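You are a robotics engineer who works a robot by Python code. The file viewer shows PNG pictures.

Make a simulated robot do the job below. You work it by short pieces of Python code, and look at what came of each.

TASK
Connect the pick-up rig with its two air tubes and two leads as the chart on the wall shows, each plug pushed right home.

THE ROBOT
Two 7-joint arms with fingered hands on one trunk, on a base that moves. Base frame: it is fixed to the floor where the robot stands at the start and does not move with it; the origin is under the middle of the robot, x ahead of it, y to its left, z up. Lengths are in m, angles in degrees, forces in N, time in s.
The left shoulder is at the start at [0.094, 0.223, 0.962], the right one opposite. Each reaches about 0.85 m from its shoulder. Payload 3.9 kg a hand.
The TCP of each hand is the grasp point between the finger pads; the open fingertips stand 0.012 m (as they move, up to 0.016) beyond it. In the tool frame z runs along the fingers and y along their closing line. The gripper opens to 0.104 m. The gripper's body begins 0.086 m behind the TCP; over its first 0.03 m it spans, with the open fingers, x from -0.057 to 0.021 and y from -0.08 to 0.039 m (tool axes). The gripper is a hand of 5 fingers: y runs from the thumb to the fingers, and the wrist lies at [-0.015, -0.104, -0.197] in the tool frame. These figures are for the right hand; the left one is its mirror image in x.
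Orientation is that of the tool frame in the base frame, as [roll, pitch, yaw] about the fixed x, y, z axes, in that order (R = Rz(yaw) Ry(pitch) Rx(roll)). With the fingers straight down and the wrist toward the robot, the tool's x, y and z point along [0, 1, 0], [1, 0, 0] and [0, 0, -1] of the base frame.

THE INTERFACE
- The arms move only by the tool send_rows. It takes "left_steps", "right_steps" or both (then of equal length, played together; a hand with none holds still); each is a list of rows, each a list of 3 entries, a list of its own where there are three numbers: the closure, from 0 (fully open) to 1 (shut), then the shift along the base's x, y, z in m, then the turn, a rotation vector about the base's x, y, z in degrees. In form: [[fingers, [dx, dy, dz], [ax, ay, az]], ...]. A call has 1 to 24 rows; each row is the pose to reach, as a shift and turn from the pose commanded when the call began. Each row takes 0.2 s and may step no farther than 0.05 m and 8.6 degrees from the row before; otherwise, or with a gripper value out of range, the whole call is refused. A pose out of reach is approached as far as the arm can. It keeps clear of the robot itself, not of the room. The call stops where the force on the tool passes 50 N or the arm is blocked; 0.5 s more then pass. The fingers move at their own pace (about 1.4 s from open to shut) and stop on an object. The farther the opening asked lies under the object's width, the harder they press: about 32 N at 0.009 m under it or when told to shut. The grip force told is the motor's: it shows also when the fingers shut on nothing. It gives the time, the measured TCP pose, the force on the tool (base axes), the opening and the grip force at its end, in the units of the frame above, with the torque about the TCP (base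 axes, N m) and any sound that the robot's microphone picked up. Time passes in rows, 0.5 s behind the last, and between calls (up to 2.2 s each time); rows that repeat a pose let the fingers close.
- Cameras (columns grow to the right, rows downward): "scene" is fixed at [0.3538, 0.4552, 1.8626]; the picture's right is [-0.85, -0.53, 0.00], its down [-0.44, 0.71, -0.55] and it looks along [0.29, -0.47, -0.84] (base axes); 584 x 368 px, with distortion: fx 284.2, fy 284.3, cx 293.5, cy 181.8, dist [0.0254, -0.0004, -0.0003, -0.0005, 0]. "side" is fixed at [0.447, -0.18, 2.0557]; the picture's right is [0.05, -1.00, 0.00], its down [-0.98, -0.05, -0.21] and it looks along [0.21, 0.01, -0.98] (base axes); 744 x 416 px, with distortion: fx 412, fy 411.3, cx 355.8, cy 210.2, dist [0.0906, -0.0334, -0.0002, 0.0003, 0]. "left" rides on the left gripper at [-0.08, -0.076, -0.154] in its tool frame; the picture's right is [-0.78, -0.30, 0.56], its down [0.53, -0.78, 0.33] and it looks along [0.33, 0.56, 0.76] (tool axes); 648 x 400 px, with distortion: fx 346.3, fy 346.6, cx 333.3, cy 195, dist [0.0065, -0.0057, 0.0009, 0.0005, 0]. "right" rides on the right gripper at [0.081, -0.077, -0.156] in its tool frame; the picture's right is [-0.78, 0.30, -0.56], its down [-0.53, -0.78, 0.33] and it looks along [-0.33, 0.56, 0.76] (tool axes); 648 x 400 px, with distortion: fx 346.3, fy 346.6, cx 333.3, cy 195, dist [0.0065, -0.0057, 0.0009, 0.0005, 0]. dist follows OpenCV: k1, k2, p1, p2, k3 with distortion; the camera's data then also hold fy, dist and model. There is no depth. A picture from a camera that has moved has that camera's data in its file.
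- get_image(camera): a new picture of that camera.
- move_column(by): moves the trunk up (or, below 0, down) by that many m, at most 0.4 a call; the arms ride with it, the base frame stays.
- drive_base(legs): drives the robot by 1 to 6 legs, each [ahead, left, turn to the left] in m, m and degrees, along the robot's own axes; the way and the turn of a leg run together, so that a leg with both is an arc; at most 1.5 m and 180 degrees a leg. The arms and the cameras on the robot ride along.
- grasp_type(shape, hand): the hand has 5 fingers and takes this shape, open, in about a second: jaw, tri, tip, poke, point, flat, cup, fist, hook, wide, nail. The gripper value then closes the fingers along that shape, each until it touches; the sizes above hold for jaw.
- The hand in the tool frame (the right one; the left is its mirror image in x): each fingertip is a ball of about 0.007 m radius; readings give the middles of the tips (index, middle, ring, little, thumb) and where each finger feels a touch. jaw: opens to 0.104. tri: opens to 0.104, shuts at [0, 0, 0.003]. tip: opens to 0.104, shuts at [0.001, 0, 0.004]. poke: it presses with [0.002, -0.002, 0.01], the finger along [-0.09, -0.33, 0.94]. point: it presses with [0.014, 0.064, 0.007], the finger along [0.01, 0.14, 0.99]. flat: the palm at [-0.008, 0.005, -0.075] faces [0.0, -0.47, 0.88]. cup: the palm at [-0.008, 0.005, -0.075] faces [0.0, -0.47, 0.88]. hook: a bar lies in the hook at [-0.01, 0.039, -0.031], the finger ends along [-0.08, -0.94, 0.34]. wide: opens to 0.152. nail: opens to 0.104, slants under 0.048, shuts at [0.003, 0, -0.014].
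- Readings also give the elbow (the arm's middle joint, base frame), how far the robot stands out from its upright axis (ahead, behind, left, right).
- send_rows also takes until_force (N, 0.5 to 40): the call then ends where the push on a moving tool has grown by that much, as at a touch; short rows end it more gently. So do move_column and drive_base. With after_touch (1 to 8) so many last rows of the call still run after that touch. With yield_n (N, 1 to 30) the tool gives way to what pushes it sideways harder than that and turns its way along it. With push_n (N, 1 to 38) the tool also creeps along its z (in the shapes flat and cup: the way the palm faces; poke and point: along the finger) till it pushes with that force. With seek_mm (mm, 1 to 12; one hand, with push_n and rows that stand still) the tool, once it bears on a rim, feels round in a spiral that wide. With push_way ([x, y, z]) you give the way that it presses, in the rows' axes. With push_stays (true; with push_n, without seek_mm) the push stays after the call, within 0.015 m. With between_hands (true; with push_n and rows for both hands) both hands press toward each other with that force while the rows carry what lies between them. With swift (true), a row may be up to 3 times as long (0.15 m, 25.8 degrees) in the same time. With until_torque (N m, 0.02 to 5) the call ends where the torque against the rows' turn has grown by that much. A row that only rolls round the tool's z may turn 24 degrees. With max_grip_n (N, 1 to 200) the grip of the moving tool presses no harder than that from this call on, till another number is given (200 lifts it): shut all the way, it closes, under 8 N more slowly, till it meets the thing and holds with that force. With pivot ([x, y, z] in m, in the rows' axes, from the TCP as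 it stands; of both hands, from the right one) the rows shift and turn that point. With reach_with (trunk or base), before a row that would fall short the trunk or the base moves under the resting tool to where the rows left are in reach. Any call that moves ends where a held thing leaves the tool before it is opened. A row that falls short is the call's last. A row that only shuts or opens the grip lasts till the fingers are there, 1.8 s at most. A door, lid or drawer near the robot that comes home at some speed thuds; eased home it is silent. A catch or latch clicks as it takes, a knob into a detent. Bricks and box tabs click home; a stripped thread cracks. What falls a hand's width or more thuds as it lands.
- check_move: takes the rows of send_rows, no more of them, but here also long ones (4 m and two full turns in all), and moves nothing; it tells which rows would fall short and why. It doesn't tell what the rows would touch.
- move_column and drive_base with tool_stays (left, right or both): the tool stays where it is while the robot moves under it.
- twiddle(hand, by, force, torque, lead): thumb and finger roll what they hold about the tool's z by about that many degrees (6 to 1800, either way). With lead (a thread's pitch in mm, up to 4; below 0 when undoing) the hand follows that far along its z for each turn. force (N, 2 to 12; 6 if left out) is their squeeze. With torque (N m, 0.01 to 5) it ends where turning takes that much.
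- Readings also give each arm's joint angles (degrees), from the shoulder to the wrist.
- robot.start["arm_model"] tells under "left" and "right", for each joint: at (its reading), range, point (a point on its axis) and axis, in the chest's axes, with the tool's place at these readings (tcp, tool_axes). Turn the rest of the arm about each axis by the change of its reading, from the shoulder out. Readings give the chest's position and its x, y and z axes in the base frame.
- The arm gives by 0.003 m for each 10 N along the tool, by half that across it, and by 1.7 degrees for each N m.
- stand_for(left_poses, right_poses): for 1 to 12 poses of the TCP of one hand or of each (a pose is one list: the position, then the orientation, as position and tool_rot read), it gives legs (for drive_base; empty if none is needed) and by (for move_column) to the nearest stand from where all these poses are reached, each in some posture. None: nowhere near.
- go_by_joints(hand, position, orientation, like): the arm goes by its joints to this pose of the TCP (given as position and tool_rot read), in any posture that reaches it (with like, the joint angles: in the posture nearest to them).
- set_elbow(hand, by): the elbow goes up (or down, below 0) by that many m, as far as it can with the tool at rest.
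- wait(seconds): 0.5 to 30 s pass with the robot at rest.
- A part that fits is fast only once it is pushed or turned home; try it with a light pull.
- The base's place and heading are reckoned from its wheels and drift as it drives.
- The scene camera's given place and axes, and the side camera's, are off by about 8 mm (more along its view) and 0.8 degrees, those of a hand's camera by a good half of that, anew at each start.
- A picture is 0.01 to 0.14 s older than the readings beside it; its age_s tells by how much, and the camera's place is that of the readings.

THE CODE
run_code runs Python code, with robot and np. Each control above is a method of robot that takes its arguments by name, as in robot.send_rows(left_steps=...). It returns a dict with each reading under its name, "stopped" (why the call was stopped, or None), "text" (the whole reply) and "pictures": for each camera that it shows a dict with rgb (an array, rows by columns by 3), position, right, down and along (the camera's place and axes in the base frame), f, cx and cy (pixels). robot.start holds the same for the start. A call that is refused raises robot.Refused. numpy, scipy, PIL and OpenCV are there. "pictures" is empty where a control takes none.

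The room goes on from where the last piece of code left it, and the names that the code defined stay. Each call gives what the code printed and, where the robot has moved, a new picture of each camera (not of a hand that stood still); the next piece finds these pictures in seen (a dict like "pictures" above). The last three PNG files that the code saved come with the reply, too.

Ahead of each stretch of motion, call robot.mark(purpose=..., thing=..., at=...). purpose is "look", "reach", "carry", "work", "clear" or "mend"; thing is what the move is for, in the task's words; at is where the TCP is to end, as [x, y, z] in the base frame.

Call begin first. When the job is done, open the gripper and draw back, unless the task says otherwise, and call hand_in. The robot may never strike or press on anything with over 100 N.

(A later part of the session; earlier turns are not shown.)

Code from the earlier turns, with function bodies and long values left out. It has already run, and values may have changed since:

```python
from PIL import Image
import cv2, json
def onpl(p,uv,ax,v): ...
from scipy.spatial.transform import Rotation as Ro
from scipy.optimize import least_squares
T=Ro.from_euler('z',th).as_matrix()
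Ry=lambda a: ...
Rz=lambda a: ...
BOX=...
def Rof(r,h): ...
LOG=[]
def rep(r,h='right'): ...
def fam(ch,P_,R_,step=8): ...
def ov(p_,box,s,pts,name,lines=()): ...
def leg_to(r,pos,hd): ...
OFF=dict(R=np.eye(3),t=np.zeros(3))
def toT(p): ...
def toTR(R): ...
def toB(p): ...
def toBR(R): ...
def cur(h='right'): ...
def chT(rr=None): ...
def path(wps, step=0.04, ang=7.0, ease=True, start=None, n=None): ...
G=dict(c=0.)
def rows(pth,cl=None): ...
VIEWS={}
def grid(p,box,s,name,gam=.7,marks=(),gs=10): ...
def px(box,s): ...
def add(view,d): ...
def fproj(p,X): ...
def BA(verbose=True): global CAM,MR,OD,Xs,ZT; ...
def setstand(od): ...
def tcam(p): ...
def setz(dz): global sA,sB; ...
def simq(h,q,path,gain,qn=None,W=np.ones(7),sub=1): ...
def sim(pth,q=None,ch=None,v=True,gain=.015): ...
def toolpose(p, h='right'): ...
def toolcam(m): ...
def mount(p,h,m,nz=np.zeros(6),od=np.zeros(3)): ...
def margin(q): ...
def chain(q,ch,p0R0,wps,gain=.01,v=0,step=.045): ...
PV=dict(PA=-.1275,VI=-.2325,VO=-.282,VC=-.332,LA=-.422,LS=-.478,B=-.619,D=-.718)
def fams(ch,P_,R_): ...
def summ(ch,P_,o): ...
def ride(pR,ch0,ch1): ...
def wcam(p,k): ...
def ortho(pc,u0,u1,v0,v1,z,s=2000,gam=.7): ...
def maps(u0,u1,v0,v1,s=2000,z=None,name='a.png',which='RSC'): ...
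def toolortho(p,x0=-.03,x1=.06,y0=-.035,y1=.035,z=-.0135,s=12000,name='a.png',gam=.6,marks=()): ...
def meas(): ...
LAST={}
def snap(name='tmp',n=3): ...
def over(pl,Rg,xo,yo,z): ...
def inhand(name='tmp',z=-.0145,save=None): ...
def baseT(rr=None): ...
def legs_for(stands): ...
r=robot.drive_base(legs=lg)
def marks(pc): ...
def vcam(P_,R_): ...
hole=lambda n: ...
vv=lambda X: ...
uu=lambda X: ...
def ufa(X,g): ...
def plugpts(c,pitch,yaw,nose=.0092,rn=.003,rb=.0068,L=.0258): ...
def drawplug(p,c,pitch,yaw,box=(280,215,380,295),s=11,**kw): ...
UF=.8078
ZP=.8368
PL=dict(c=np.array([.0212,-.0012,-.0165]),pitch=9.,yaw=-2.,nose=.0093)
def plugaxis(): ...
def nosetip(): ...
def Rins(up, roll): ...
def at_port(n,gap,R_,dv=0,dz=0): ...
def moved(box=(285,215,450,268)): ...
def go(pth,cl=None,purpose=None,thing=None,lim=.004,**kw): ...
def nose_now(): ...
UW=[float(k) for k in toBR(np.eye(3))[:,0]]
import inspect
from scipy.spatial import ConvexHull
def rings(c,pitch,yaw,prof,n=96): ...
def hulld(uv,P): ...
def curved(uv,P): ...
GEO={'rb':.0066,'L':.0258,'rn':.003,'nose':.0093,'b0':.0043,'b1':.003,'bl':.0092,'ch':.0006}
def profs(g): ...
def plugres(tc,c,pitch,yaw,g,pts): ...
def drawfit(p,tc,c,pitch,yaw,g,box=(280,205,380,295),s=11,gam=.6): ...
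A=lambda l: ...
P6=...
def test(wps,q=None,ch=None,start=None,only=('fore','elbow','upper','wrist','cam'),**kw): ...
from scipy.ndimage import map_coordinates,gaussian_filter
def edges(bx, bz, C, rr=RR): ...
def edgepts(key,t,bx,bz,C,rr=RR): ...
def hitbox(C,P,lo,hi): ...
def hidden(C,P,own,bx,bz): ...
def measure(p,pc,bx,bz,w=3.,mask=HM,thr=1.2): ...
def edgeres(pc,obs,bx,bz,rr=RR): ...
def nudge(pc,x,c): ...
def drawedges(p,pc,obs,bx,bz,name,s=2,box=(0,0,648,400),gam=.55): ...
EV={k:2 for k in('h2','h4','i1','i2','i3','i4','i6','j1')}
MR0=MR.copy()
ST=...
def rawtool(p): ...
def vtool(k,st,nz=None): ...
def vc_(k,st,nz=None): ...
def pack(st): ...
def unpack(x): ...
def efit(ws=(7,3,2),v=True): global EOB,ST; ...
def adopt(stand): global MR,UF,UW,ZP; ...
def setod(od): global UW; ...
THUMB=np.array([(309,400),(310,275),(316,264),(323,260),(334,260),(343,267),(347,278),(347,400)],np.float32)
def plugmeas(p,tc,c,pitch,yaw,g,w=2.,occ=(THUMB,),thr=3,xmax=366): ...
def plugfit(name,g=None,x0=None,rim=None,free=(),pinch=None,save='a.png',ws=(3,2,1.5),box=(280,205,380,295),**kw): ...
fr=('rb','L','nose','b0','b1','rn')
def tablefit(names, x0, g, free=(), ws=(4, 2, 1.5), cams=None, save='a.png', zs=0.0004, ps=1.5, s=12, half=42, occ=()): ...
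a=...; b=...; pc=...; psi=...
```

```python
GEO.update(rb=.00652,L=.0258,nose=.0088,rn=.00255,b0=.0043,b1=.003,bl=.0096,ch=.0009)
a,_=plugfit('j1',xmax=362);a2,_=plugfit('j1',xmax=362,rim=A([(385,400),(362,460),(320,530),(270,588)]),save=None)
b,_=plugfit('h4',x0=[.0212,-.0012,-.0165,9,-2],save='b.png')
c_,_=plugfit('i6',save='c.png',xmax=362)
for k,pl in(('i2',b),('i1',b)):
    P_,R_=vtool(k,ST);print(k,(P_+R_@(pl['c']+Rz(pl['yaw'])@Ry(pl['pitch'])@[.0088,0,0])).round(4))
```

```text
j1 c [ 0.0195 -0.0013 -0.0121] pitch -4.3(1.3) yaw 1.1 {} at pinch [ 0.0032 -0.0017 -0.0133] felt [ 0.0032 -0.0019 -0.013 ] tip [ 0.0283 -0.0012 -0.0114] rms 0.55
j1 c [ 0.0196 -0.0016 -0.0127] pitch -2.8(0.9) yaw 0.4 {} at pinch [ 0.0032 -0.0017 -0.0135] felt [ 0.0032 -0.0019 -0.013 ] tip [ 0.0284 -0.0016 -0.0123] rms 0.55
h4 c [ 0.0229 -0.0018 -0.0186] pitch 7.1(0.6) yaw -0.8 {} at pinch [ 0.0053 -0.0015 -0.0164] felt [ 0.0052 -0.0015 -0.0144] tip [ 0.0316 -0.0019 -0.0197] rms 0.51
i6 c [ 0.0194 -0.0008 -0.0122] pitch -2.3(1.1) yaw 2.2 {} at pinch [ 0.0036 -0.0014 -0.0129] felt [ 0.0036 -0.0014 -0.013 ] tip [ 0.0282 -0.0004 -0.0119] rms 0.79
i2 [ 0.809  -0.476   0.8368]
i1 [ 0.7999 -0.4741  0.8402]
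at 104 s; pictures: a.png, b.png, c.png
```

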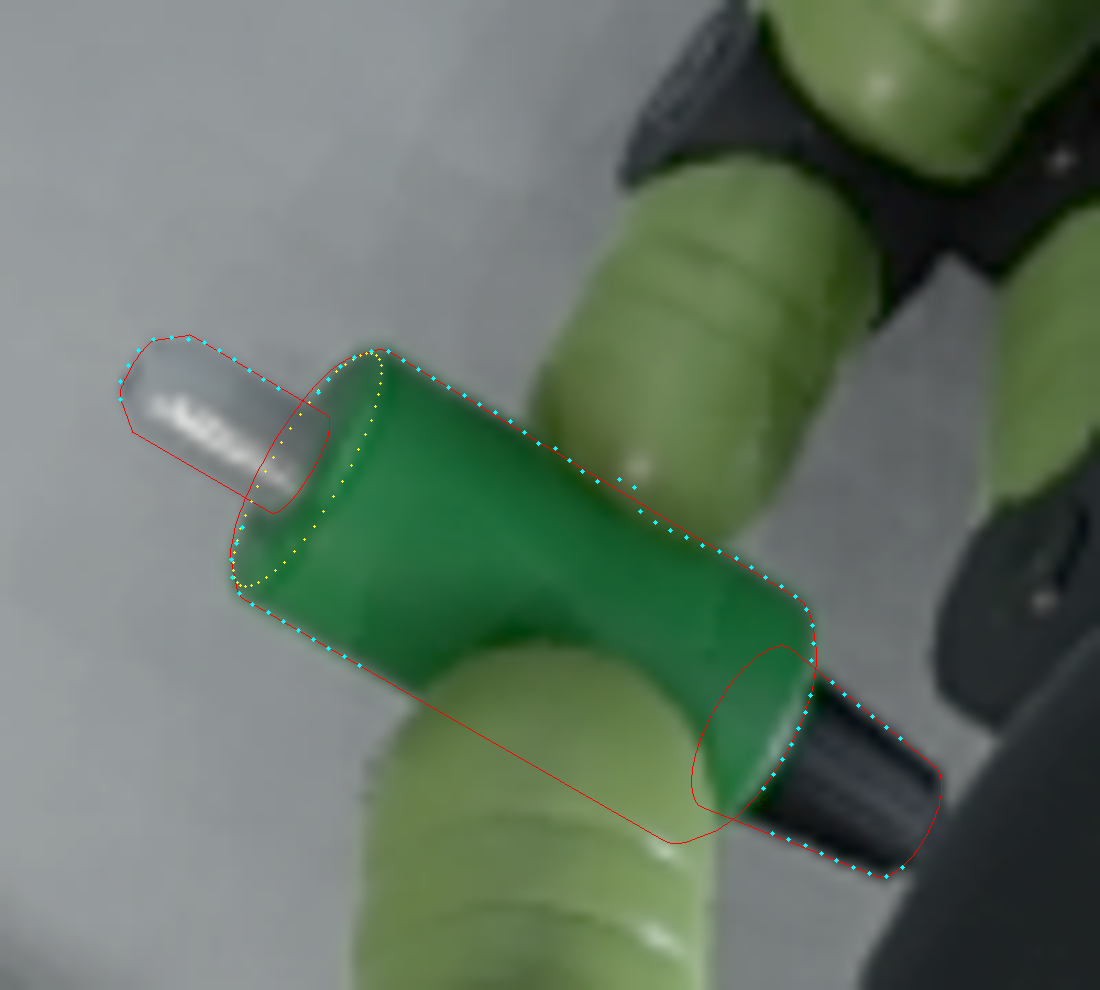

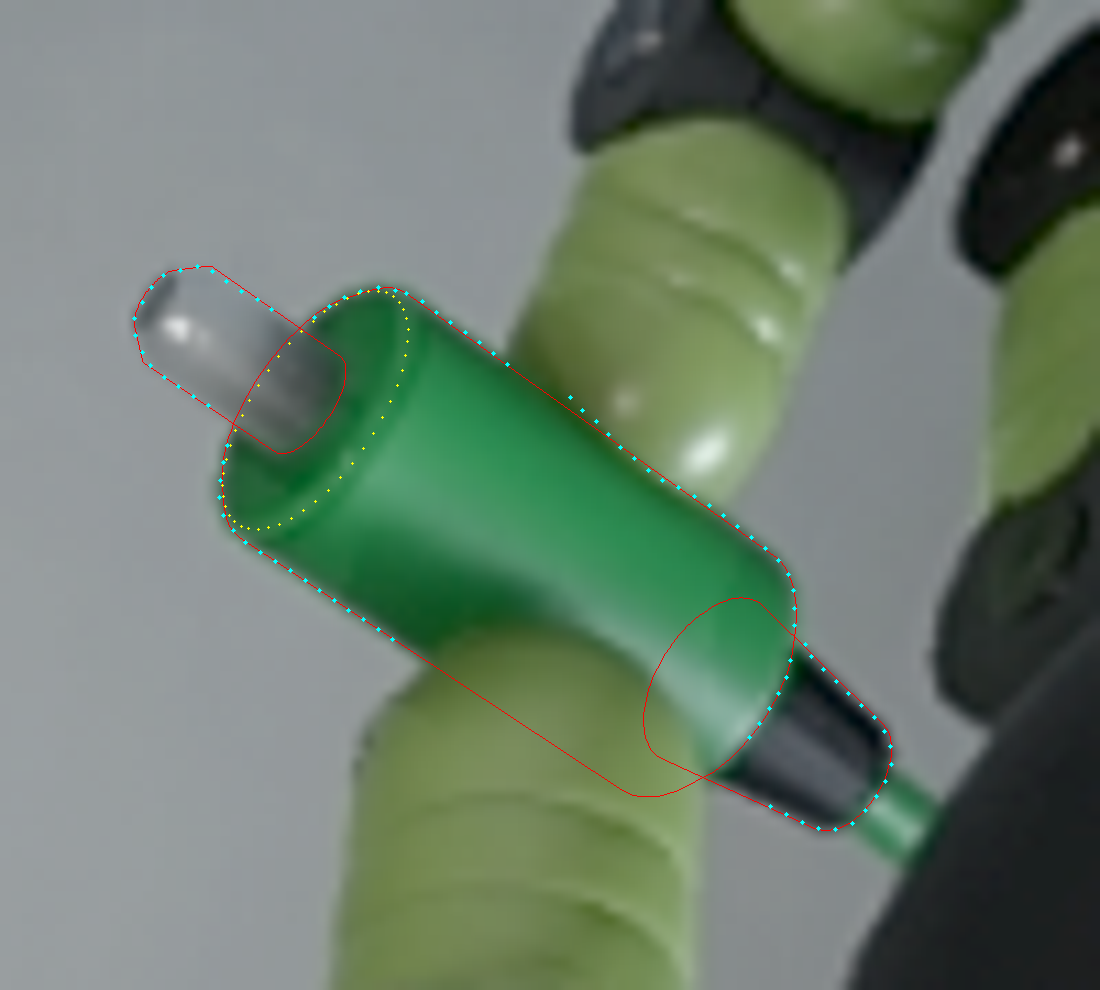

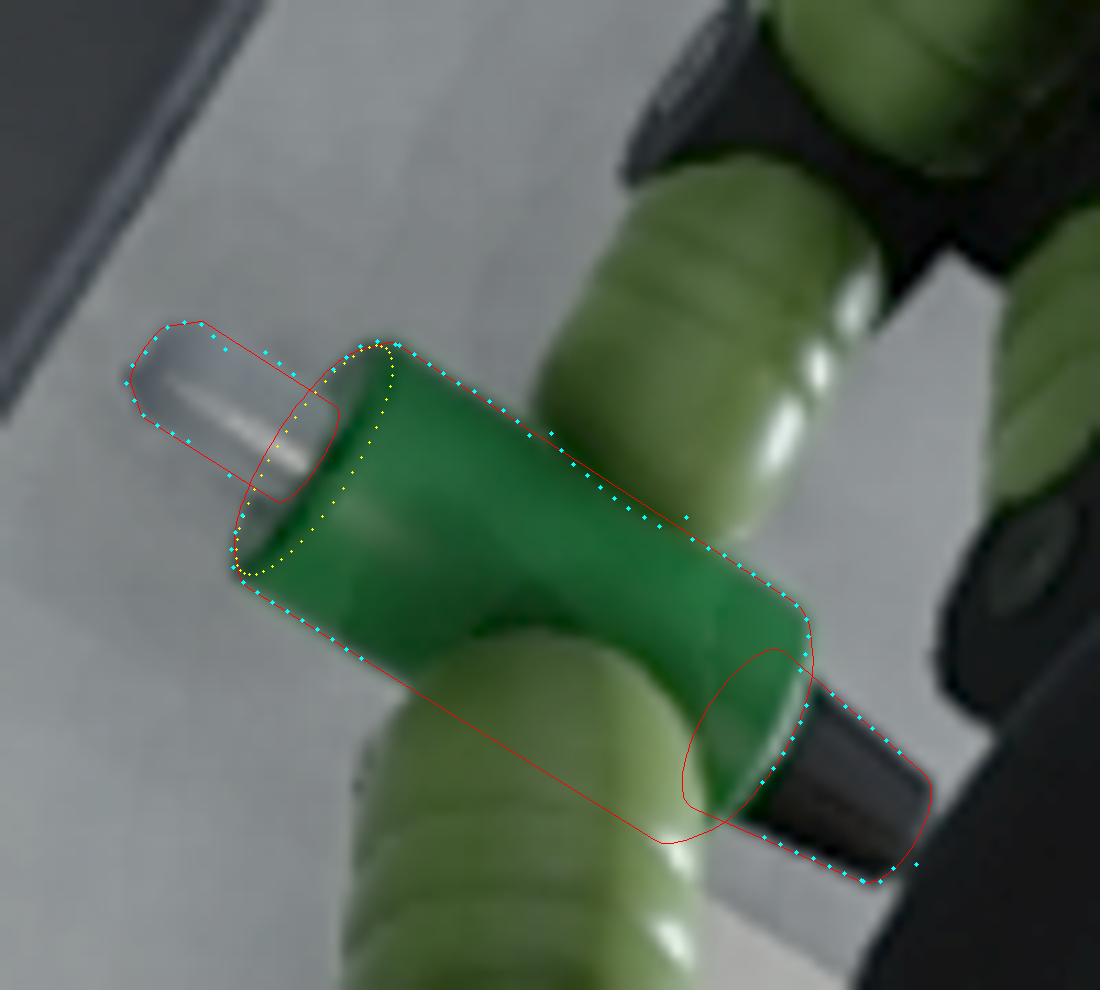

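```python
PL.update(c=np.array([.0195,-.0014,-.0123]),pitch=-3.4,yaw=.8,nose=.0088)
STAND=2
def refine(name,ws=(5,2,1.5),save=None,pr=(.0007,.0025),v=True,ports=None):
    p=VIEWS[name];EV0=EV.get(name);EV[name]=STAND;nz=np.zeros(6)
    P0,R0=vtool(name,ST,nz);Pr,Rr=toT(p['r']['right_position']),toTR(Rof(p['r'],'right'));m0=np.r_[Pr-P0,Ro.from_matrix(Rr@R0.T).as_rotvec()]/2
    for w in ws:
        ob=measure(p,vc_(name,ST,nz),ST['bx'],ST['bz'],w=w,thr=3)
        def res(x):
            pc=vc_(name,ST,x);return np.concatenate([(x-m0)/np.r_[[pr[0]]*3,[pr[1]]*3]]+[e/.35/np.sqrt(max(1,len(e)/4)) for e in edgeres(pc,ob,ST['bx'],ST['bz'],ST['rr'])]+[(fproj(pc,hole(n))[0]-uv)/.3 for n,uv in (ports or {}).items()])
        s_=least_squares(res,nz,loss='cauchy',x_scale=.001);nz=s_.x
    ST['nz'][name]=nz;P_,R_=vtool(name,ST);pc=vc_(name,ST);sd=np.sqrt(np.diag(np.linalg.inv(s_.jac.T@s_.jac)));p['ref']=(P_,R_);p['pc']=pc
    if EV0 is None:del EV[name]
    if v:print(name,'TCP',P_.round(4),'read',Pr.round(4),'pic',P0.round(4),'sd',sd[:3].round(4),'rot',np.degrees(nz[3:]-m0[3:]).round(2),[(kk[0][0]+'%d%d%d'%kk[1:],len(e),round(float(np.median(e)),1)) for (kk,o),e in zip(ob,edgeres(pc,ob,ST['bx'],ST['bz'],ST['rr'])) if len(e)>4])
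    if save:drawedges(p,pc,ob,ST['bx'],ST['bz'],save)
    LAST['ref']=(P_,R_);return P_,R_
def offs(n,pose=None):
    P_,R_=pose or LAST['ref'];d=P_+R_@nosetip()-hole(n);a_=R_@plugaxis();print('   nose-hole mm',(d*1000).round(1),'plug up %.1f left %.1f'%(np.degrees(np.arcsin(a_[2])),np.degrees(np.arctan2(a_[1],a_[0]))));return d
def goref(wps,*a,step=.04,ang=7.,n=None,ease=True,**kw):
    # rows counted from the pose measured in the last picture
    global r
    P_,R_=LAST['ref'];r=dict(r);r['right_position']=toB(P_).tolist();r['right_tool_rot']=Ro.from_matrix(toBR(R_)).as_euler('xyz',degrees=True).tolist()
    go(path(wps,step=step,ang=ang,n=n,ease=ease),*a,**kw)
refine('j1')
Ri=Rins(1,40)
wps=[(at_port('LS',.025,Ri,dv=-.004),Ri),(at_port('LS',.005,Ri),Ri)];q=test(wps);test([(at_port('LS',-.0088,Ri),Ri)],q=q,start=wps[-1])
goref(wps,1,'carry','green lead plug to LIFTER SENSE',step=.025)
snap('j2',8);refine('j2',save='a.png');offs('LS');plugfit('j2',save='b.png',xmax=362)
```

```text
j1 TCP [ 0.7062 -0.5091  0.828 ] read [ 0.7061 -0.5082  0.8275] pic [ 0.7057 -0.509   0.8279] sd [0.0001 0.0001 0.0005] rot [-0.01  0.22  0.04] [('v100', 12, 0.0), ('l000', 9, 0.1), ('l100', 26, -0.1), ('l201', 18, 0.1), ('l210', 14, -0.0), ('c011', 14, -0.1), ('c100', 17, 0.0), ('c201', 20, 0.1)]
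   rows 4 q [  51.   58.  -83.  107. -122.   68.  -11.] el [ 0.66 -0.79  1.15] (0.013, 'wrist', 'sheet') (0.013, 'wrist', 'sheet') miss 0.000
   rows 2 q [  51.   57.  -82.  104. -120.   68.  -13.] el [ 0.66 -0.78  1.15] (0.027, 'wrist', 'sheet') (0.006, 'hand', 'lifter') miss 0.000
t 105.3 stopped None | pos [0.8021, -0.4163, 0.8261] T [ 0.7735 -0.4672  0.8261] rot [-140.1, -3.9, 2.1] F [0.2, 0.5, -0.2] w 0.0059 13.0 q [51.9, 58.3, -84.3, 107.5, -121.5, 67.4, -10.0] el [0.7088, -0.7398, 1.1519] chest [0.3139, -0.3943, 1.2665]
    right_touch : [[0.0035, 0.0057, -0.0118], None, None, None, [0.0028, -0.0082, -0.0106]]
    right joints allow a turn about the tool's z of : [360.0, -40.0]
   now [ 0.7737 -0.4695  0.8261] aim [ 0.7751 -0.4673  0.8268] elbow [ 0.66 -0.79  1.15] (0.022, 'wrist', 'sheet')
j2 TCP [ 0.7741 -0.4691  0.8268] read [ 0.7737 -0.4695  0.8261] pic [ 0.7742 -0.4697  0.8264] sd [0.0001 0.0001 0.0002] rot [-0.04  0.   -0.2 ] [('l000', 14, -0.2), ('l101', 6, 0.1), ('l111', 10, 0.0), ('l200', 20, -0.0), ('l210', 20, -0.2), ('c010', 23, 0.0), ('c101', 11, -0.1), ('c201', 20, -0.1)]
   nose-hole mm [-5.9 -1.8 -0. ] plug up 0.8 left -0.1
j2 c [ 0.0194 -0.0014 -0.0121] pitch -3.7(1.4) yaw 0.2 {} at pinch [ 0.0032 -0.0015 -0.0131] felt [ 0.0032 -0.0017 -0.0129] tip [ 0.0282 -0.0014 -0.0115] rms 0.67
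at 105 s; pictures: scene, right, side, a.png, b.png
```

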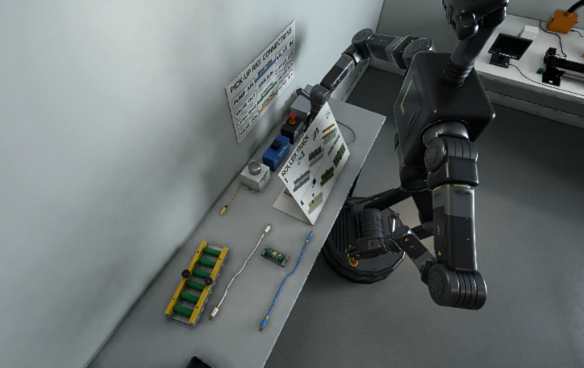

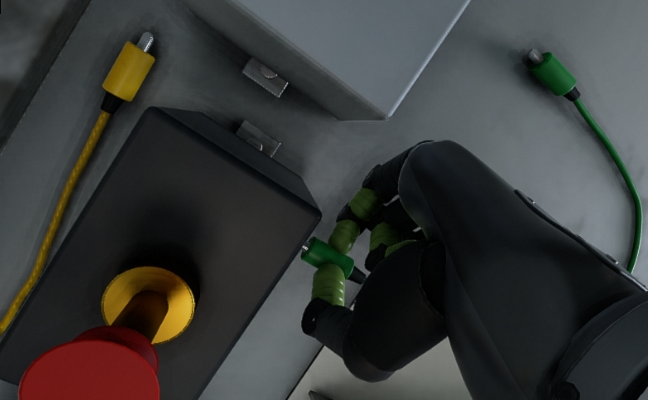

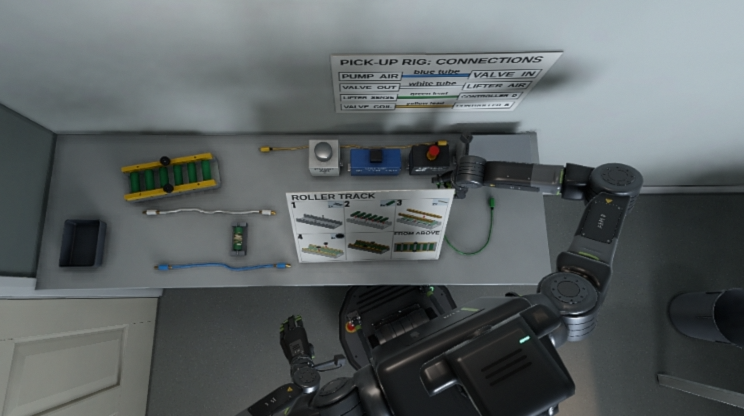

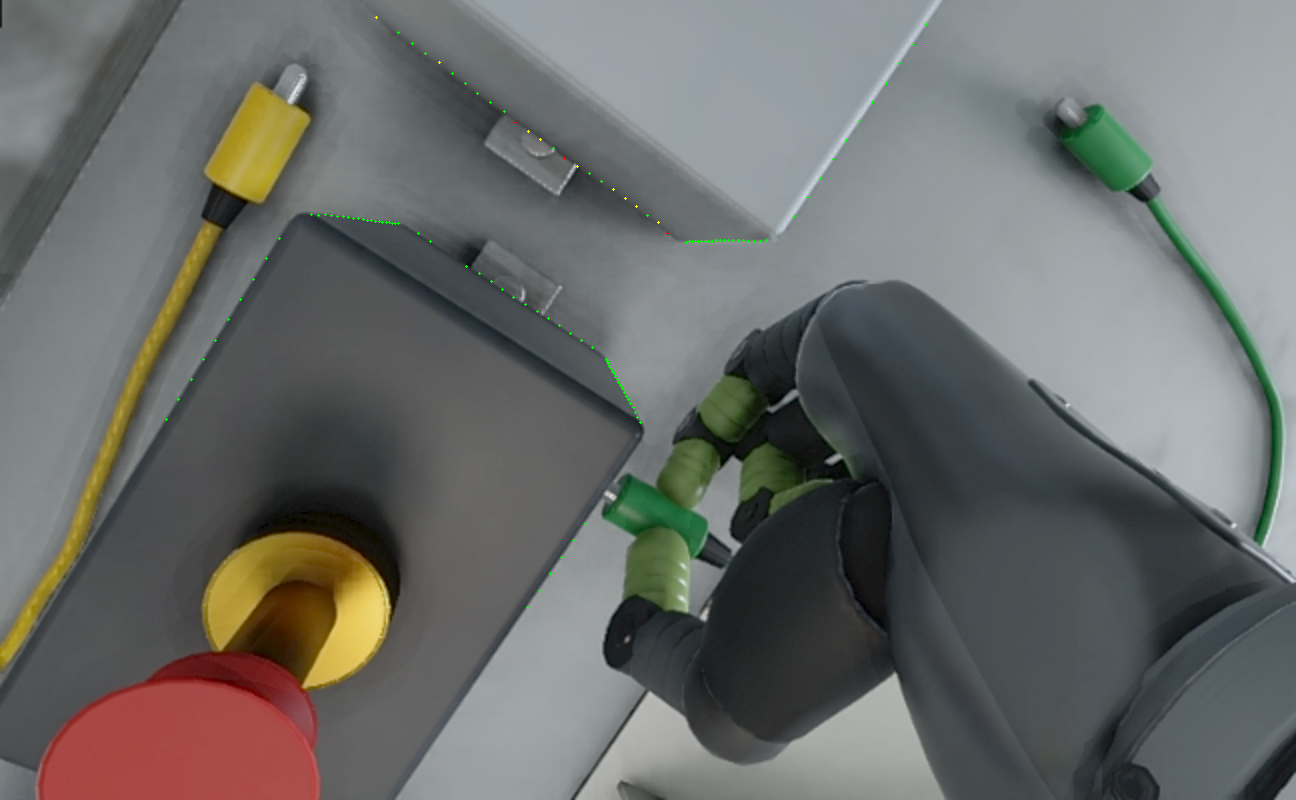

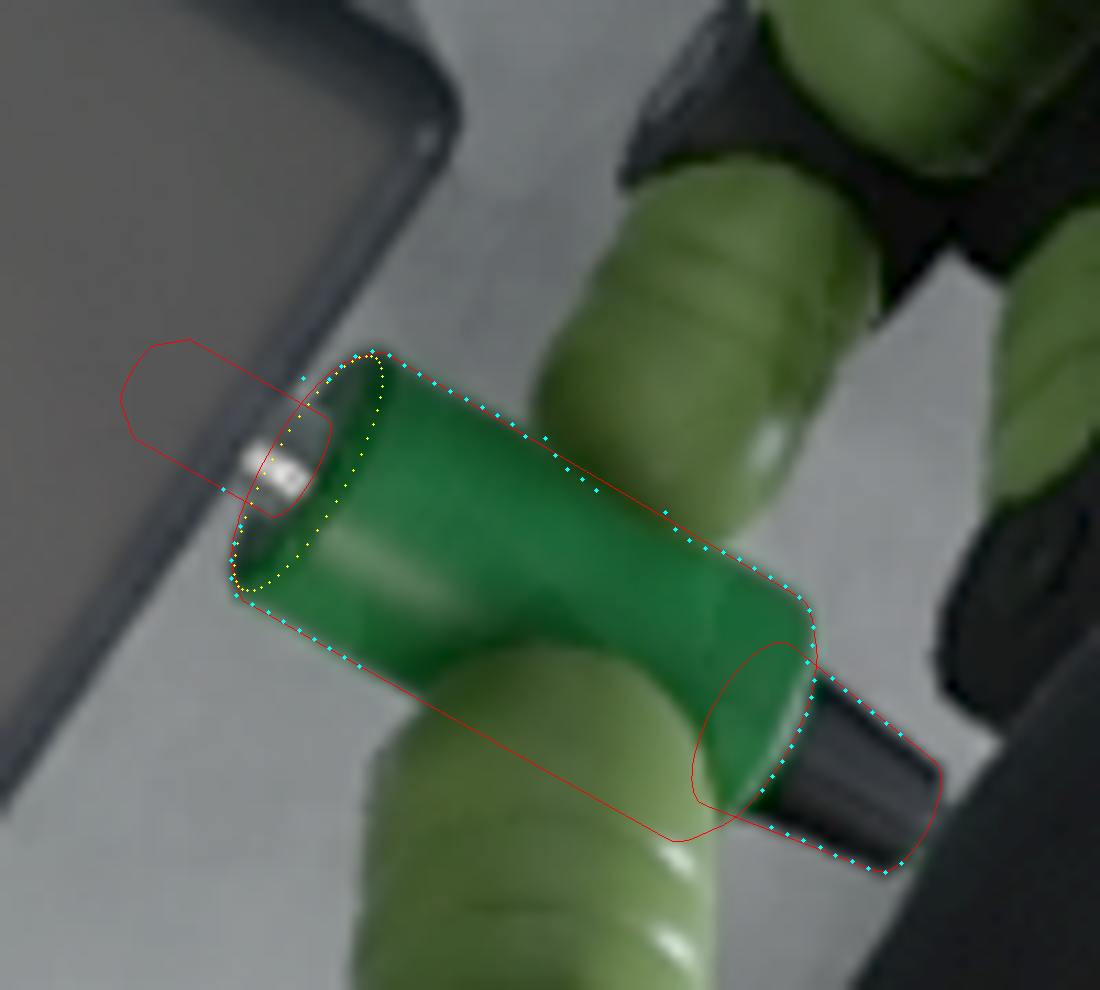

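```python
def shift(d,n,purpose,thing,cl=1,hold=0,lead=None,**kw):
    # straight shift d (table frame) from the commanded pose in n rows; the sideways part is done within the first lead rows
    global r
    d=np.array(d,float);t=np.arange(1,n+1)/n;tl=np.minimum(1,np.arange(1,n+1)/(lead or n));D=np.c_[t*d[0],tl*d[1],tl*d[2]];D=np.vstack([D]+[D[-1:]]*hold);M=T@OFF['R'].T
    robot.mark(purpose=purpose,thing=thing,at=[float(k) for k in (np.array(r['right_position'])+M@d).round(4)])
    r=robot.send_rows(right_steps=[[float(cl),[float(k) for k in M@x],[0,0,0]] for x in D],**kw);G['c']=cl;rep(r);print('   F table',(M.T@r['right_force']).round(1),[x for x in r['text'].split('\n') if not x.startswith(('left','right','trunk','robot','stands','chest','time'))])
shift([.0042,.0016,.0002],2,'carry','green lead plug to LIFTER SENSE')
snap('j3',6);refine('j3');offs('LS');
```

```text
t 106.1 stopped None | pos [0.8074, -0.4144, 0.8282] T [ 0.7789 -0.4657  0.8282] rot [-140.1, -4.0, 2.0] F [-0.1, -0.3, 0.2] w 0.0059 12.9 q [52.1, 57.8, -84.1, 106.7, -121.2, 67.4, -10.5] el [0.7125, -0.7367, 1.1515] chest [0.3138, -0.3943, 1.2665]
    right_touch : [[0.0032, 0.0052, -0.012], None, None, None, [0.0027, -0.0085, -0.0105]]
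    right joints allow a turn about the tool's z of : [360.0, -40.0]
   F table [-0.1 -0.3  0.2] []
j3 TCP [ 0.7787 -0.4676  0.8275] read [ 0.7791 -0.4679  0.8282] pic [ 0.7785 -0.468   0.8281] sd [0.0001 0.0001 0.0002] rot [-0.04  0.01 -0.18] [('l000', 16, -0.3), ('l111', 11, -0.0), ('l200', 18, -0.0), ('l210', 20, -0.1), ('c010', 23, 0.1), ('c101', 12, -0.1), ('c201', 20, -0.2)]
   nose-hole mm [-1.4 -0.3  0.6] plug up 0.9 left -0.2
at 106 s; pictures: scene, right, side
```

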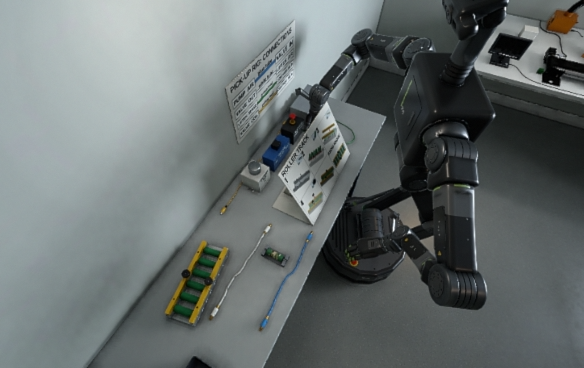

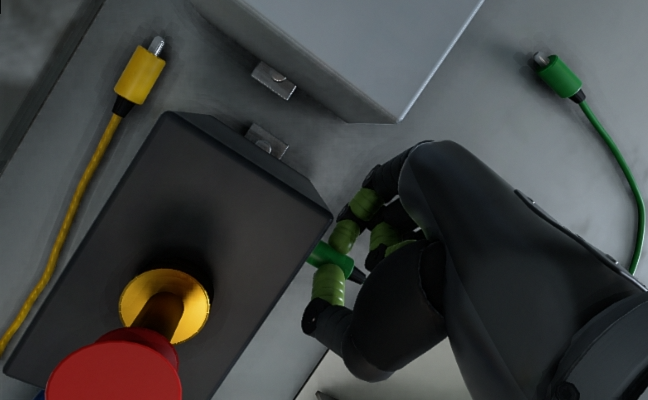

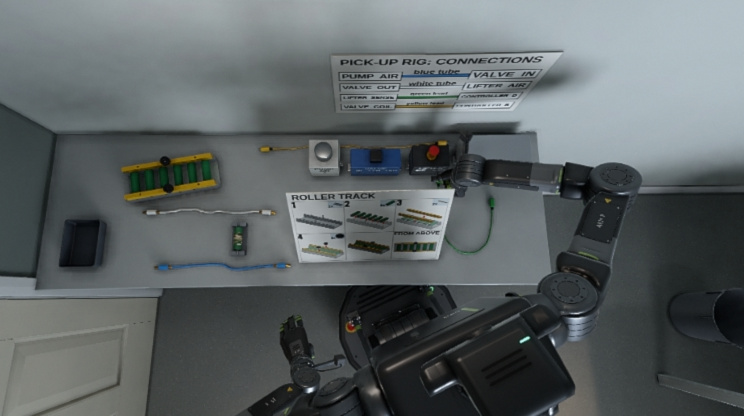

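```python
shift([.011,.0002,-.0003],9,'work','green lead plug into LIFTER SENSE',lead=1,until_force=3)
snap('j4',6);refine('j4');offs('LS');
def seat(name,n,save='a.png',depth=None):
    p=VIEWS[name];Image.fromarray(drawfit(p,p['pc'],hole(n)-[0 if depth is None else GEO['nose']-depth,0,0],0,0,GEO,box=(285,205,385,295))).save(save)
Image.fromarray(drawfit(VIEWS['j4'],toolcam(MR),PL['c'],PL['pitch'],PL['yaw'],GEO)).save('a.png')
```

```text
t 107.5 stopped stopped in row 5 (right hand): the force on the tool changed by as much as was asked; the commanded pose now lies on the row's line, as far along as the tool got | pos [0.8085, -0.4128, 0.8266] T [ 0.7801 -0.4642  0.8266] rot [-140.1, -4.0, 2.0] F [-1.5, -1.0, 0.4] w 0.0061 13.1 q [52.2, 57.5, -84.0, 106.0, -121.0, 67.4, -10.8] el [0.7118, -0.7332, 1.1475] chest [0.3136, -0.3943, 1.2665]
    right_touch : [[0.004, 0.0043, -0.0121], None, None, None, [0.0032, -0.0078, -0.0108]]
    right joints allow a turn about the tool's z of : [360.0, -40.0]
    stopped in row 5 (right hand) : the force on the tool changed by as much as was asked; the commanded pose now lies on the row's line, as far along as the tool got
   F table [-1.6 -0.9  0.4] ["stopped in row 5 (right hand): the force on the tool changed by as much as was asked; the commanded pose now lies on the row's line, as far along as the tool got"]
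j4 TCP [ 0.7811 -0.4667  0.8265] read [ 0.7803 -0.4664  0.8266] pic [ 0.7811 -0.4672  0.8264] sd [0.0001 0.0001 0.0002] rot [-0.03 -0.05 -0.17] [('l000', 15, -0.3), ('l111', 11, -0.0), ('l200', 15, 0.0), ('l210', 20, -0.1), ('c010', 23, -0.3), ('c101', 12, -0.1), ('c201', 20, -0.2)]
   nose-hole mm [ 1.   0.6 -0.3] plug up 0.9 left -0.2
at 108 s; pictures: scene, side, a.png
```

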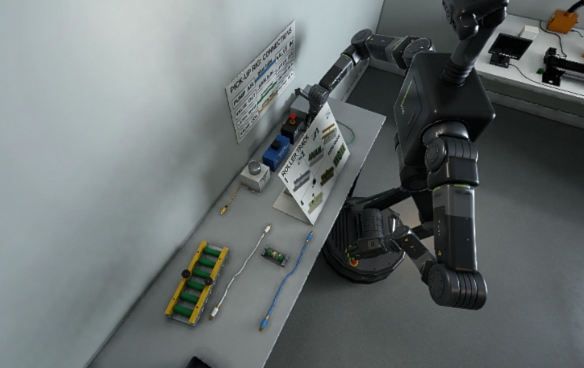

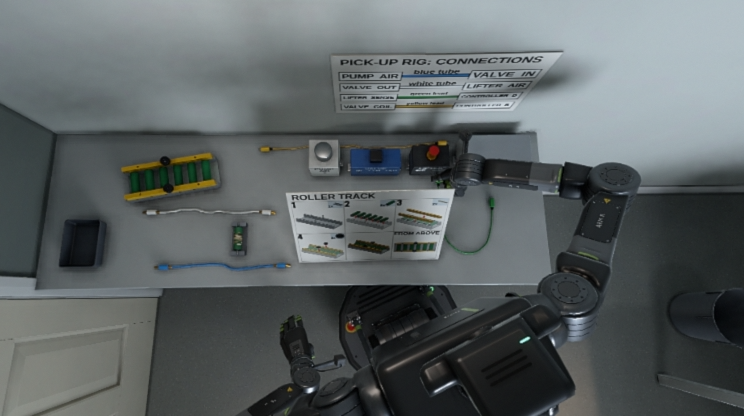

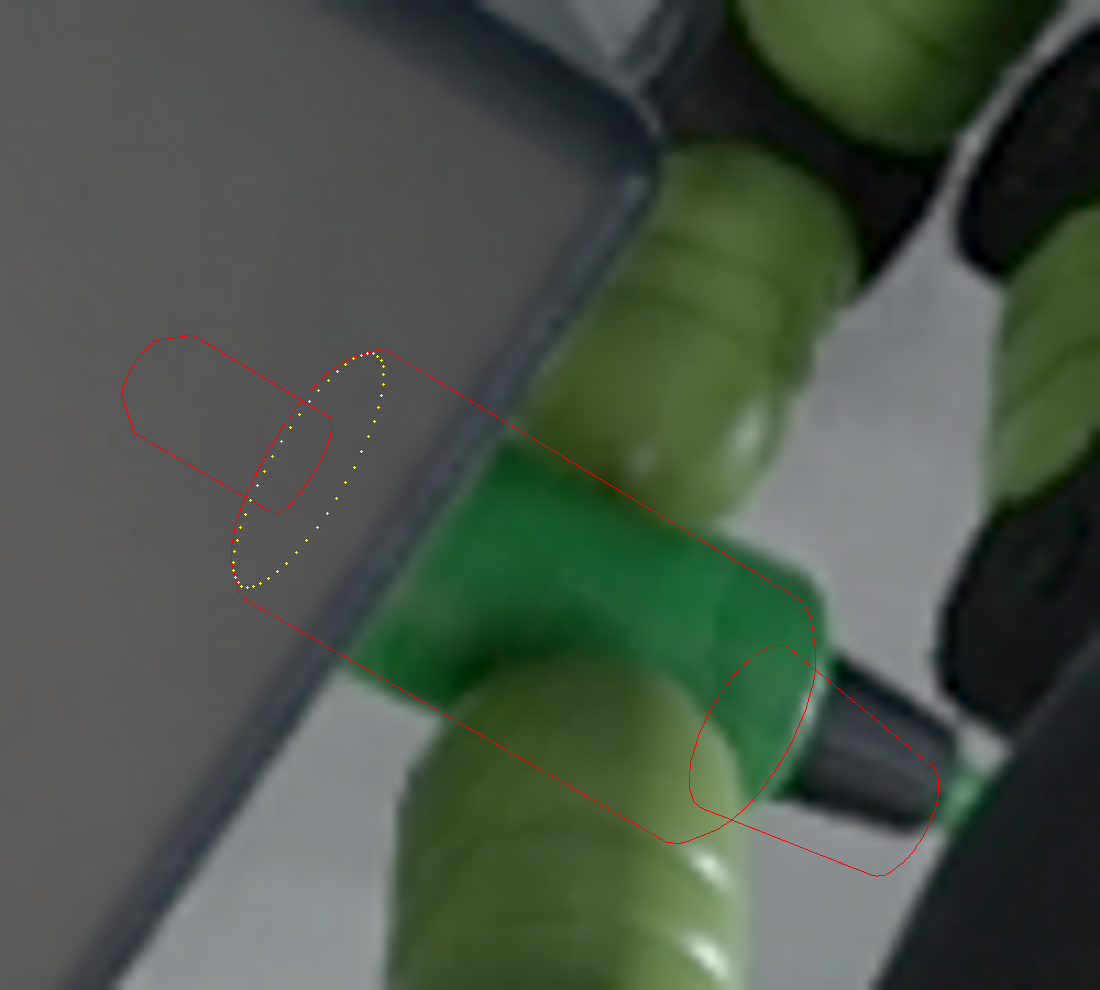

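```python
def boxocc(pc,n):
    u0,u1,v0,v1=ST['bx'][n];X=np.array([[u,v,ST['bz'][1]] for u in(u0,u0+.03) for v in(max(v0,pc['position'][1]-.12),min(v1,pc['position'][1]+.12))]);uv=fproj(pc,X);return uv[ConvexHull(uv).vertices].astype(np.float32)
TH2=THUMB+np.float32([3,1])
a,_=plugfit('j4',x0=[.0185,-.004,-.0125,-3,-9],occ=(TH2,boxocc(VIEWS['j4']['pc'],'lifter')),xmax=369)
def offs2(n,pl):
    P_,R_=LAST['ref'];ax=Rz(pl['yaw'])@Ry(pl['pitch'])@[1,0,0];d=P_+R_@(pl['c']+ax*pl['nose'])-hole(n);a_=R_@ax;pin=P_+R_@(pl['c']+ax*(.003-pl['c'][0]))-hole(n)
    print('   nose-hole mm',(d*1000).round(1),'pinch',(pin*1000).round(1),'plug up %.1f left %.1f'%(np.degrees(np.arcsin(a_[2])),np.degrees(np.arctan2(a_[1],a_[0]))));return d
offs2('LS',a)
for k in('j2','j3','j4'):print(VIEWS[k]['r']['right_fingertips'],VIEWS[k]['r']['right_touch'],VIEWS[k]['r']['right_ft_torque'])
print(r['text'])
```

```text
j4 c [ 0.0186 -0.0032 -0.0123] pitch -3.3(1.1) yaw -6.4 {} at pinch [ 0.0037 -0.0015 -0.0132] felt [ 0.0037 -0.0017 -0.0131] tip [ 0.0273 -0.0042 -0.0118] rms 0.56
   nose-hole mm [-0.   2.8  1.5] pinch [-24.2   0.6  -0.9] plug up 5.6 left 5.4
[[0.0038, 0.0085, -0.0141], [-0.0087, -0.003, -0.0574], [-0.0255, -0.0051, -0.0643], [-0.0371, -0.0051, -0.07], [0.0029, -0.0128, -0.0152]] [[0.0035, 0.0057, -0.0118], None, None, None, [0.0028, -0.0082, -0.0106]] [-0.04, 0.01, 0.03]
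[[0.0038, 0.0085, -0.0141], [-0.0087, -0.003, -0.0574], [-0.0255, -0.0051, -0.0643], [-0.0371, -0.0051, -0.07], [0.0029, -0.0128, -0.0152]] [[0.0032, 0.0052, -0.012], None, None, None, [0.0027, -0.0085, -0.0105]] [0.02, -0.02, -0.01]
[[0.006, 0.009, -0.0137], [-0.0087, -0.003, -0.0574], [-0.0255, -0.0051, -0.0643], [-0.0371, -0.0051, -0.07], [0.0016, -0.0122, -0.0158]] [[0.004, 0.0043, -0.0121], None, None, None, [0.0032, -0.0078, -0.0108]] [-0.02, -0.02, -0.04]
time: 107.5
left_position: [0.3188, -0.0396, 0.7492]
left_tool_rot: [179.8, 0.2, 117.9]
left_force: [0.2, 0.0, 0.2]
left_ft_torque: [0.03, -0.03, 0.0]
left_grip_width: 0.1038
left_finger_force: 0.1
left_shape: jaw
left_fingertips: [[-0.0069, 0.0579, 0.003], [0.0105, 0.0596, 0.0043], [0.0282, 0.0595, -0.0002], [0.0423, 0.0569, -0.0191], [0.0002, -0.0589, 0.0019]]
left_joint angles: [8.9, 75.4, -94.9, 122.6, -41.2, -55.8, 117.7]
left_elbow: [0.1091, 0.103, 1.1632]
right_position: [0.8085, -0.4128, 0.8266]
right_tool_rot: [-140.1, -4.0, 2.0]
right_force: [-1.5, -1.0, 0.4]
right_ft_torque: [-0.02, -0.02, -0.04]
right_grip_width: 0.0061
right_finger_force: 13.1
right_shape: nail
right_fingertips: [[0.006, 0.009, -0.0137], [-0.0087, -0.003, -0.0574], [-0.0255, -0.0051, -0.0643], [-0.0371, -0.0051, -0.07], [0.0016, -0.0122, -0.0158]]
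right_touch: [[0.004, 0.0043, -0.0121], -, -, -, [0.0032, -0.0078, -0.0108]]
right_joint angles: [52.2, 57.5, -84.0, 106.0, -121.0, 67.4, -10.8]
right_elbow: [0.7118, -0.7332, 1.1475]
right joints allow a turn about the tool's z of: [360.0, -40.0]
trunk travel left (down, up): [-0.38, 0.011]
robot x, y, heading: [0.3406, -0.3807, 27.9]
stands out: [0.415, 0.311, 0.604, 0.558]
chest position: [0.3136, -0.3943, 1.2665]
chest axes: [[0.8841, 0.4673, -0.0002], [-0.4673, 0.8841, -0.0003], [0.0001, 0.0004, 1.0]]
stopped in row 5 (right hand): the force on the tool changed by as much as was asked; the commanded pose now lies on the row's line, as far along as the tool got
at 108 s; pictures: a.png
```

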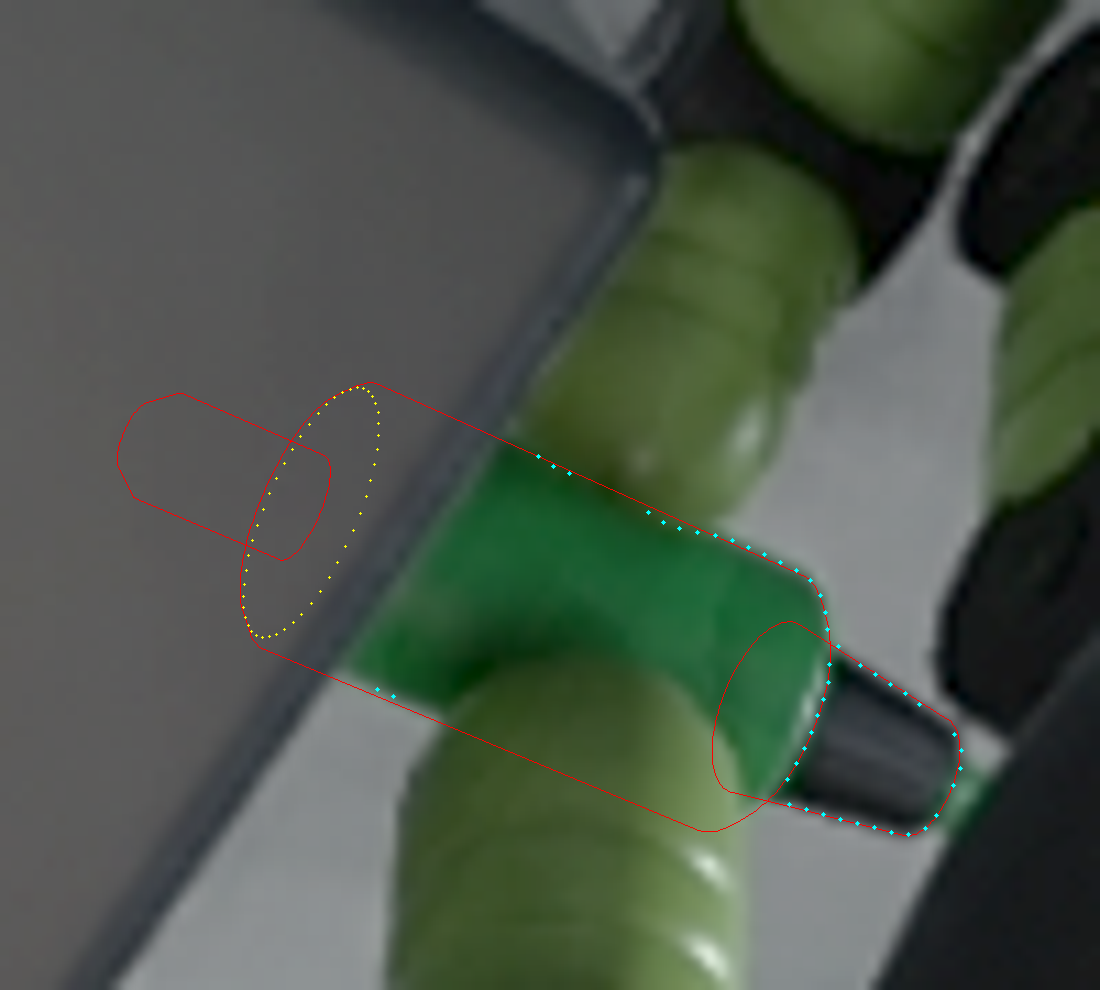

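```python
shift([-.0045,-.001,.002],2,'mend','green lead plug at LIFTER SENSE')
snap('j5',8);refine('j5');offs('LS')
a,_=plugfit('j5',x0=[.019,-.0025,-.0123,-3,-3],occ=(TH2,boxocc(VIEWS['j5']['pc'],'lifter')),xmax=367);offs2('LS',a)
```

```text
t 108.4 stopped None | pos [0.8042, -0.4149, 0.8287] T [ 0.7757 -0.466   0.8287] rot [-140.0, -4.0, 2.0] F [0.2, 0.0, 0.3] w 0.0061 12.9 q [52.0, 58.1, -84.0, 107.3, -121.3, 67.6, -10.2] el [0.7118, -0.739, 1.1515] chest [0.3138, -0.3943, 1.2665]
    right_touch : [[0.0035, 0.0055, -0.0131], None, None, None, [0.0027, -0.0085, -0.0115]]
    right joints allow a turn about the tool's z of : [360.0, -40.0]
   F table [ 0.2 -0.   0.3] []
j5 TCP [ 0.7772 -0.4679  0.8286] read [ 0.7759 -0.4682  0.8287] pic [ 0.7763 -0.4685  0.8282] sd [0.0001 0.0001 0.0002] rot [-0.07 -0.02 -0.19] [('l000', 15, -0.2), ('l101', 5, 0.1), ('l111', 10, 0.0), ('l200', 19, -0.1), ('l210', 20, -0.1), ('c010', 22, 0.1), ('c101', 11, -0.1), ('c201', 20, -0.1)]
   nose-hole mm [-2.9 -0.6  1.8] plug up 0.9 left -0.2
j5 c [ 0.0191 -0.003  -0.0127] pitch -3.1(1.1) yaw -5.6 {} at pinch [ 0.0035 -0.0015 -0.0135] felt [ 0.0034 -0.0016 -0.0135] tip [ 0.0278 -0.0039 -0.0122] rms 0.62
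   nose-hole mm [-3.4  1.2  3.7] pinch [-28.1  -0.8   1.4] plug up 5.3 left 4.6
at 108 s; pictures: scene, right, side, a.png
```

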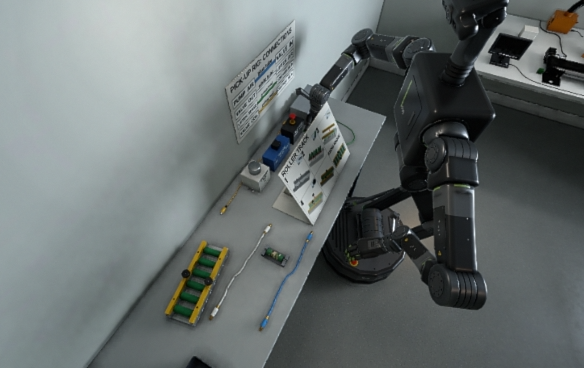

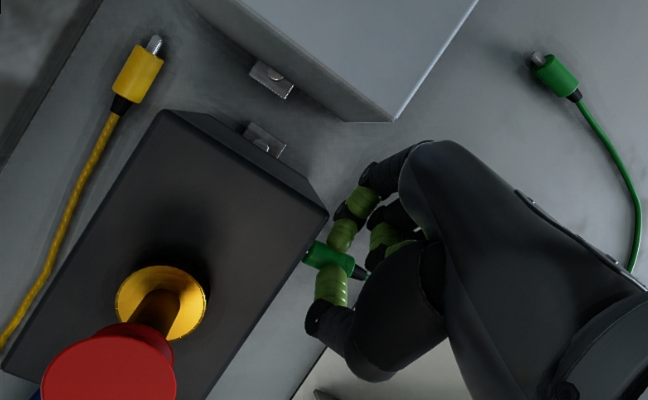

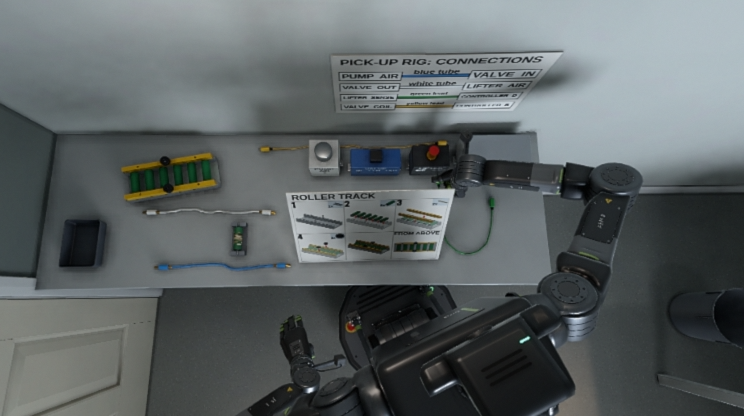

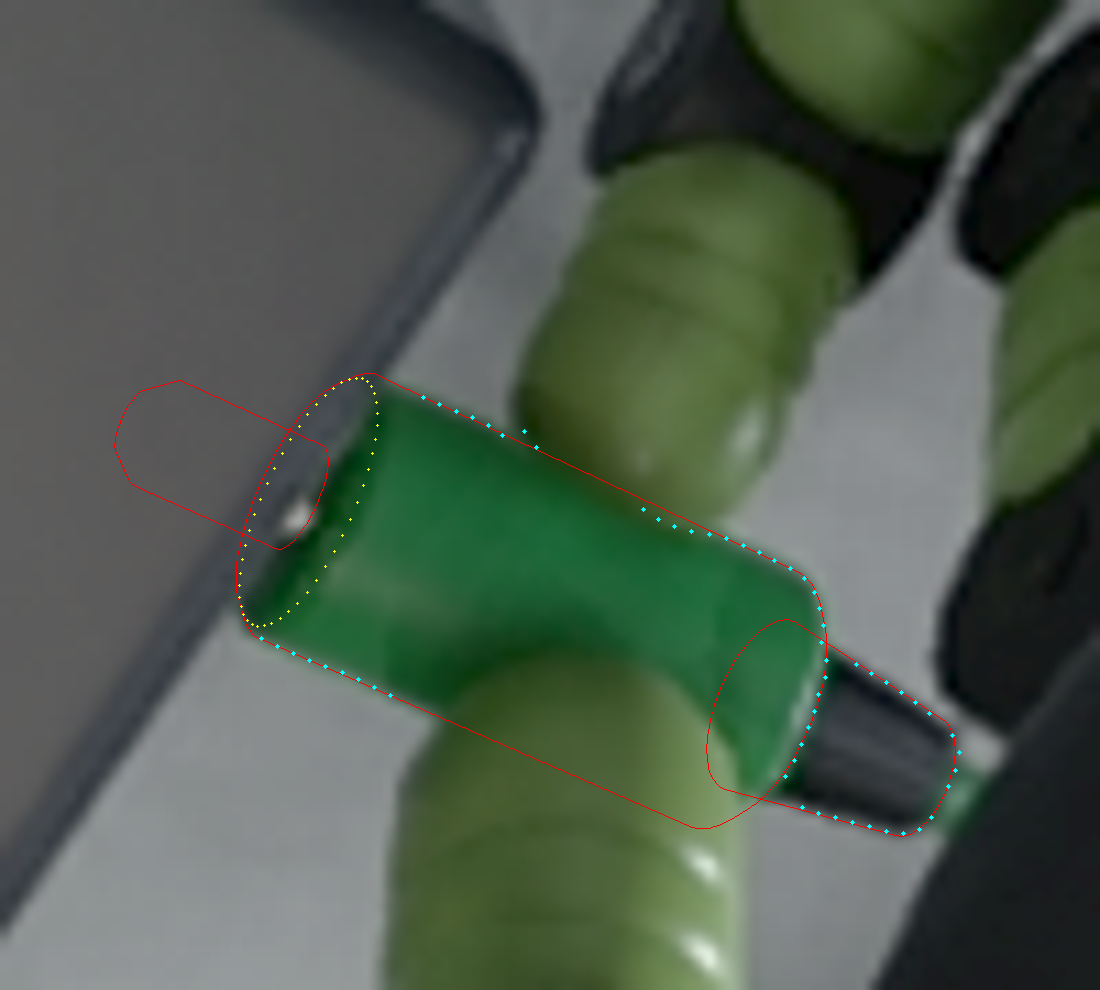

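```python
PL.update(c=a['c'],pitch=a['pitch'],yaw=-6.)
Ri=Rins(1,40);ey=Ri[:,1]*[0,1,1];ey/=np.linalg.norm(ey);ez=np.array([0,-ey[2],ey[1]]);ez*=np.sign(ez@Ri[:,2]);print(ey,ez)
s0=(-1.4*ey-4.2*ez)/1000
wps=[(at_port('LS',.0012,Ri,s0[1],s0[2]),Ri)];test(wps)
goref(wps,1,'work','green lead plug into LIFTER SENSE',n=3)
snap('j6',6);refine('j6');d=offs('LS');print(d@ey,d@ez)
```

```text
[-0.     -0.7616 -0.6481] [ 0.      0.6481 -0.7616]
   rows 2 q [  52.   57.  -82.  104. -115.   69.  -10.] el [ 0.66 -0.78  1.15] (0.029, 'wrist', 'sheet') (0.013, 'hand', 'lifter') miss 0.000
t 109.4 stopped None | pos [0.8071, -0.4159, 0.8314] T [ 0.7785 -0.4672  0.8314] rot [-139.6, 0.2, -2.7] F [0.4, 0.3, 0.1] w 0.0061 12.8 q [52.3, 57.8, -82.5, 105.1, -115.5, 68.5, -9.6] el [0.7163, -0.74, 1.1518] chest [0.3139, -0.3943, 1.2665]
    right_touch : [[0.0042, 0.0052, -0.0122], None, None, None, [0.0026, -0.0073, -0.0111]]
    right joints allow a turn about the tool's z of : [360.0, -50.0]
   now [ 0.7787 -0.4694  0.8314] aim [ 0.779  -0.4683  0.8312] elbow [ 0.66 -0.79  1.15] (0.032, 'wrist', 'sheet')
j6 TCP [ 0.779  -0.4686  0.8307] read [ 0.7787 -0.4694  0.8314] pic [ 0.7789 -0.4691  0.8306] sd [0.0001 0.0001 0.0002] rot [ 0.03 -0.37 -0.11] [('l000', 15, -0.3), ('l111', 14, -0.1), ('l200', 17, 0.1), ('l210', 20, 0.4), ('c010', 23, -0.0), ('c101', 11, -0.1), ('c201', 20, -0.1)]
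   nose-hole mm [-1.4 -1.9  4. ] plug up 1.7 left 0.2
-0.0010994162539020164 -0.004278476346927094
at 109 s; pictures: scene, right, side
```

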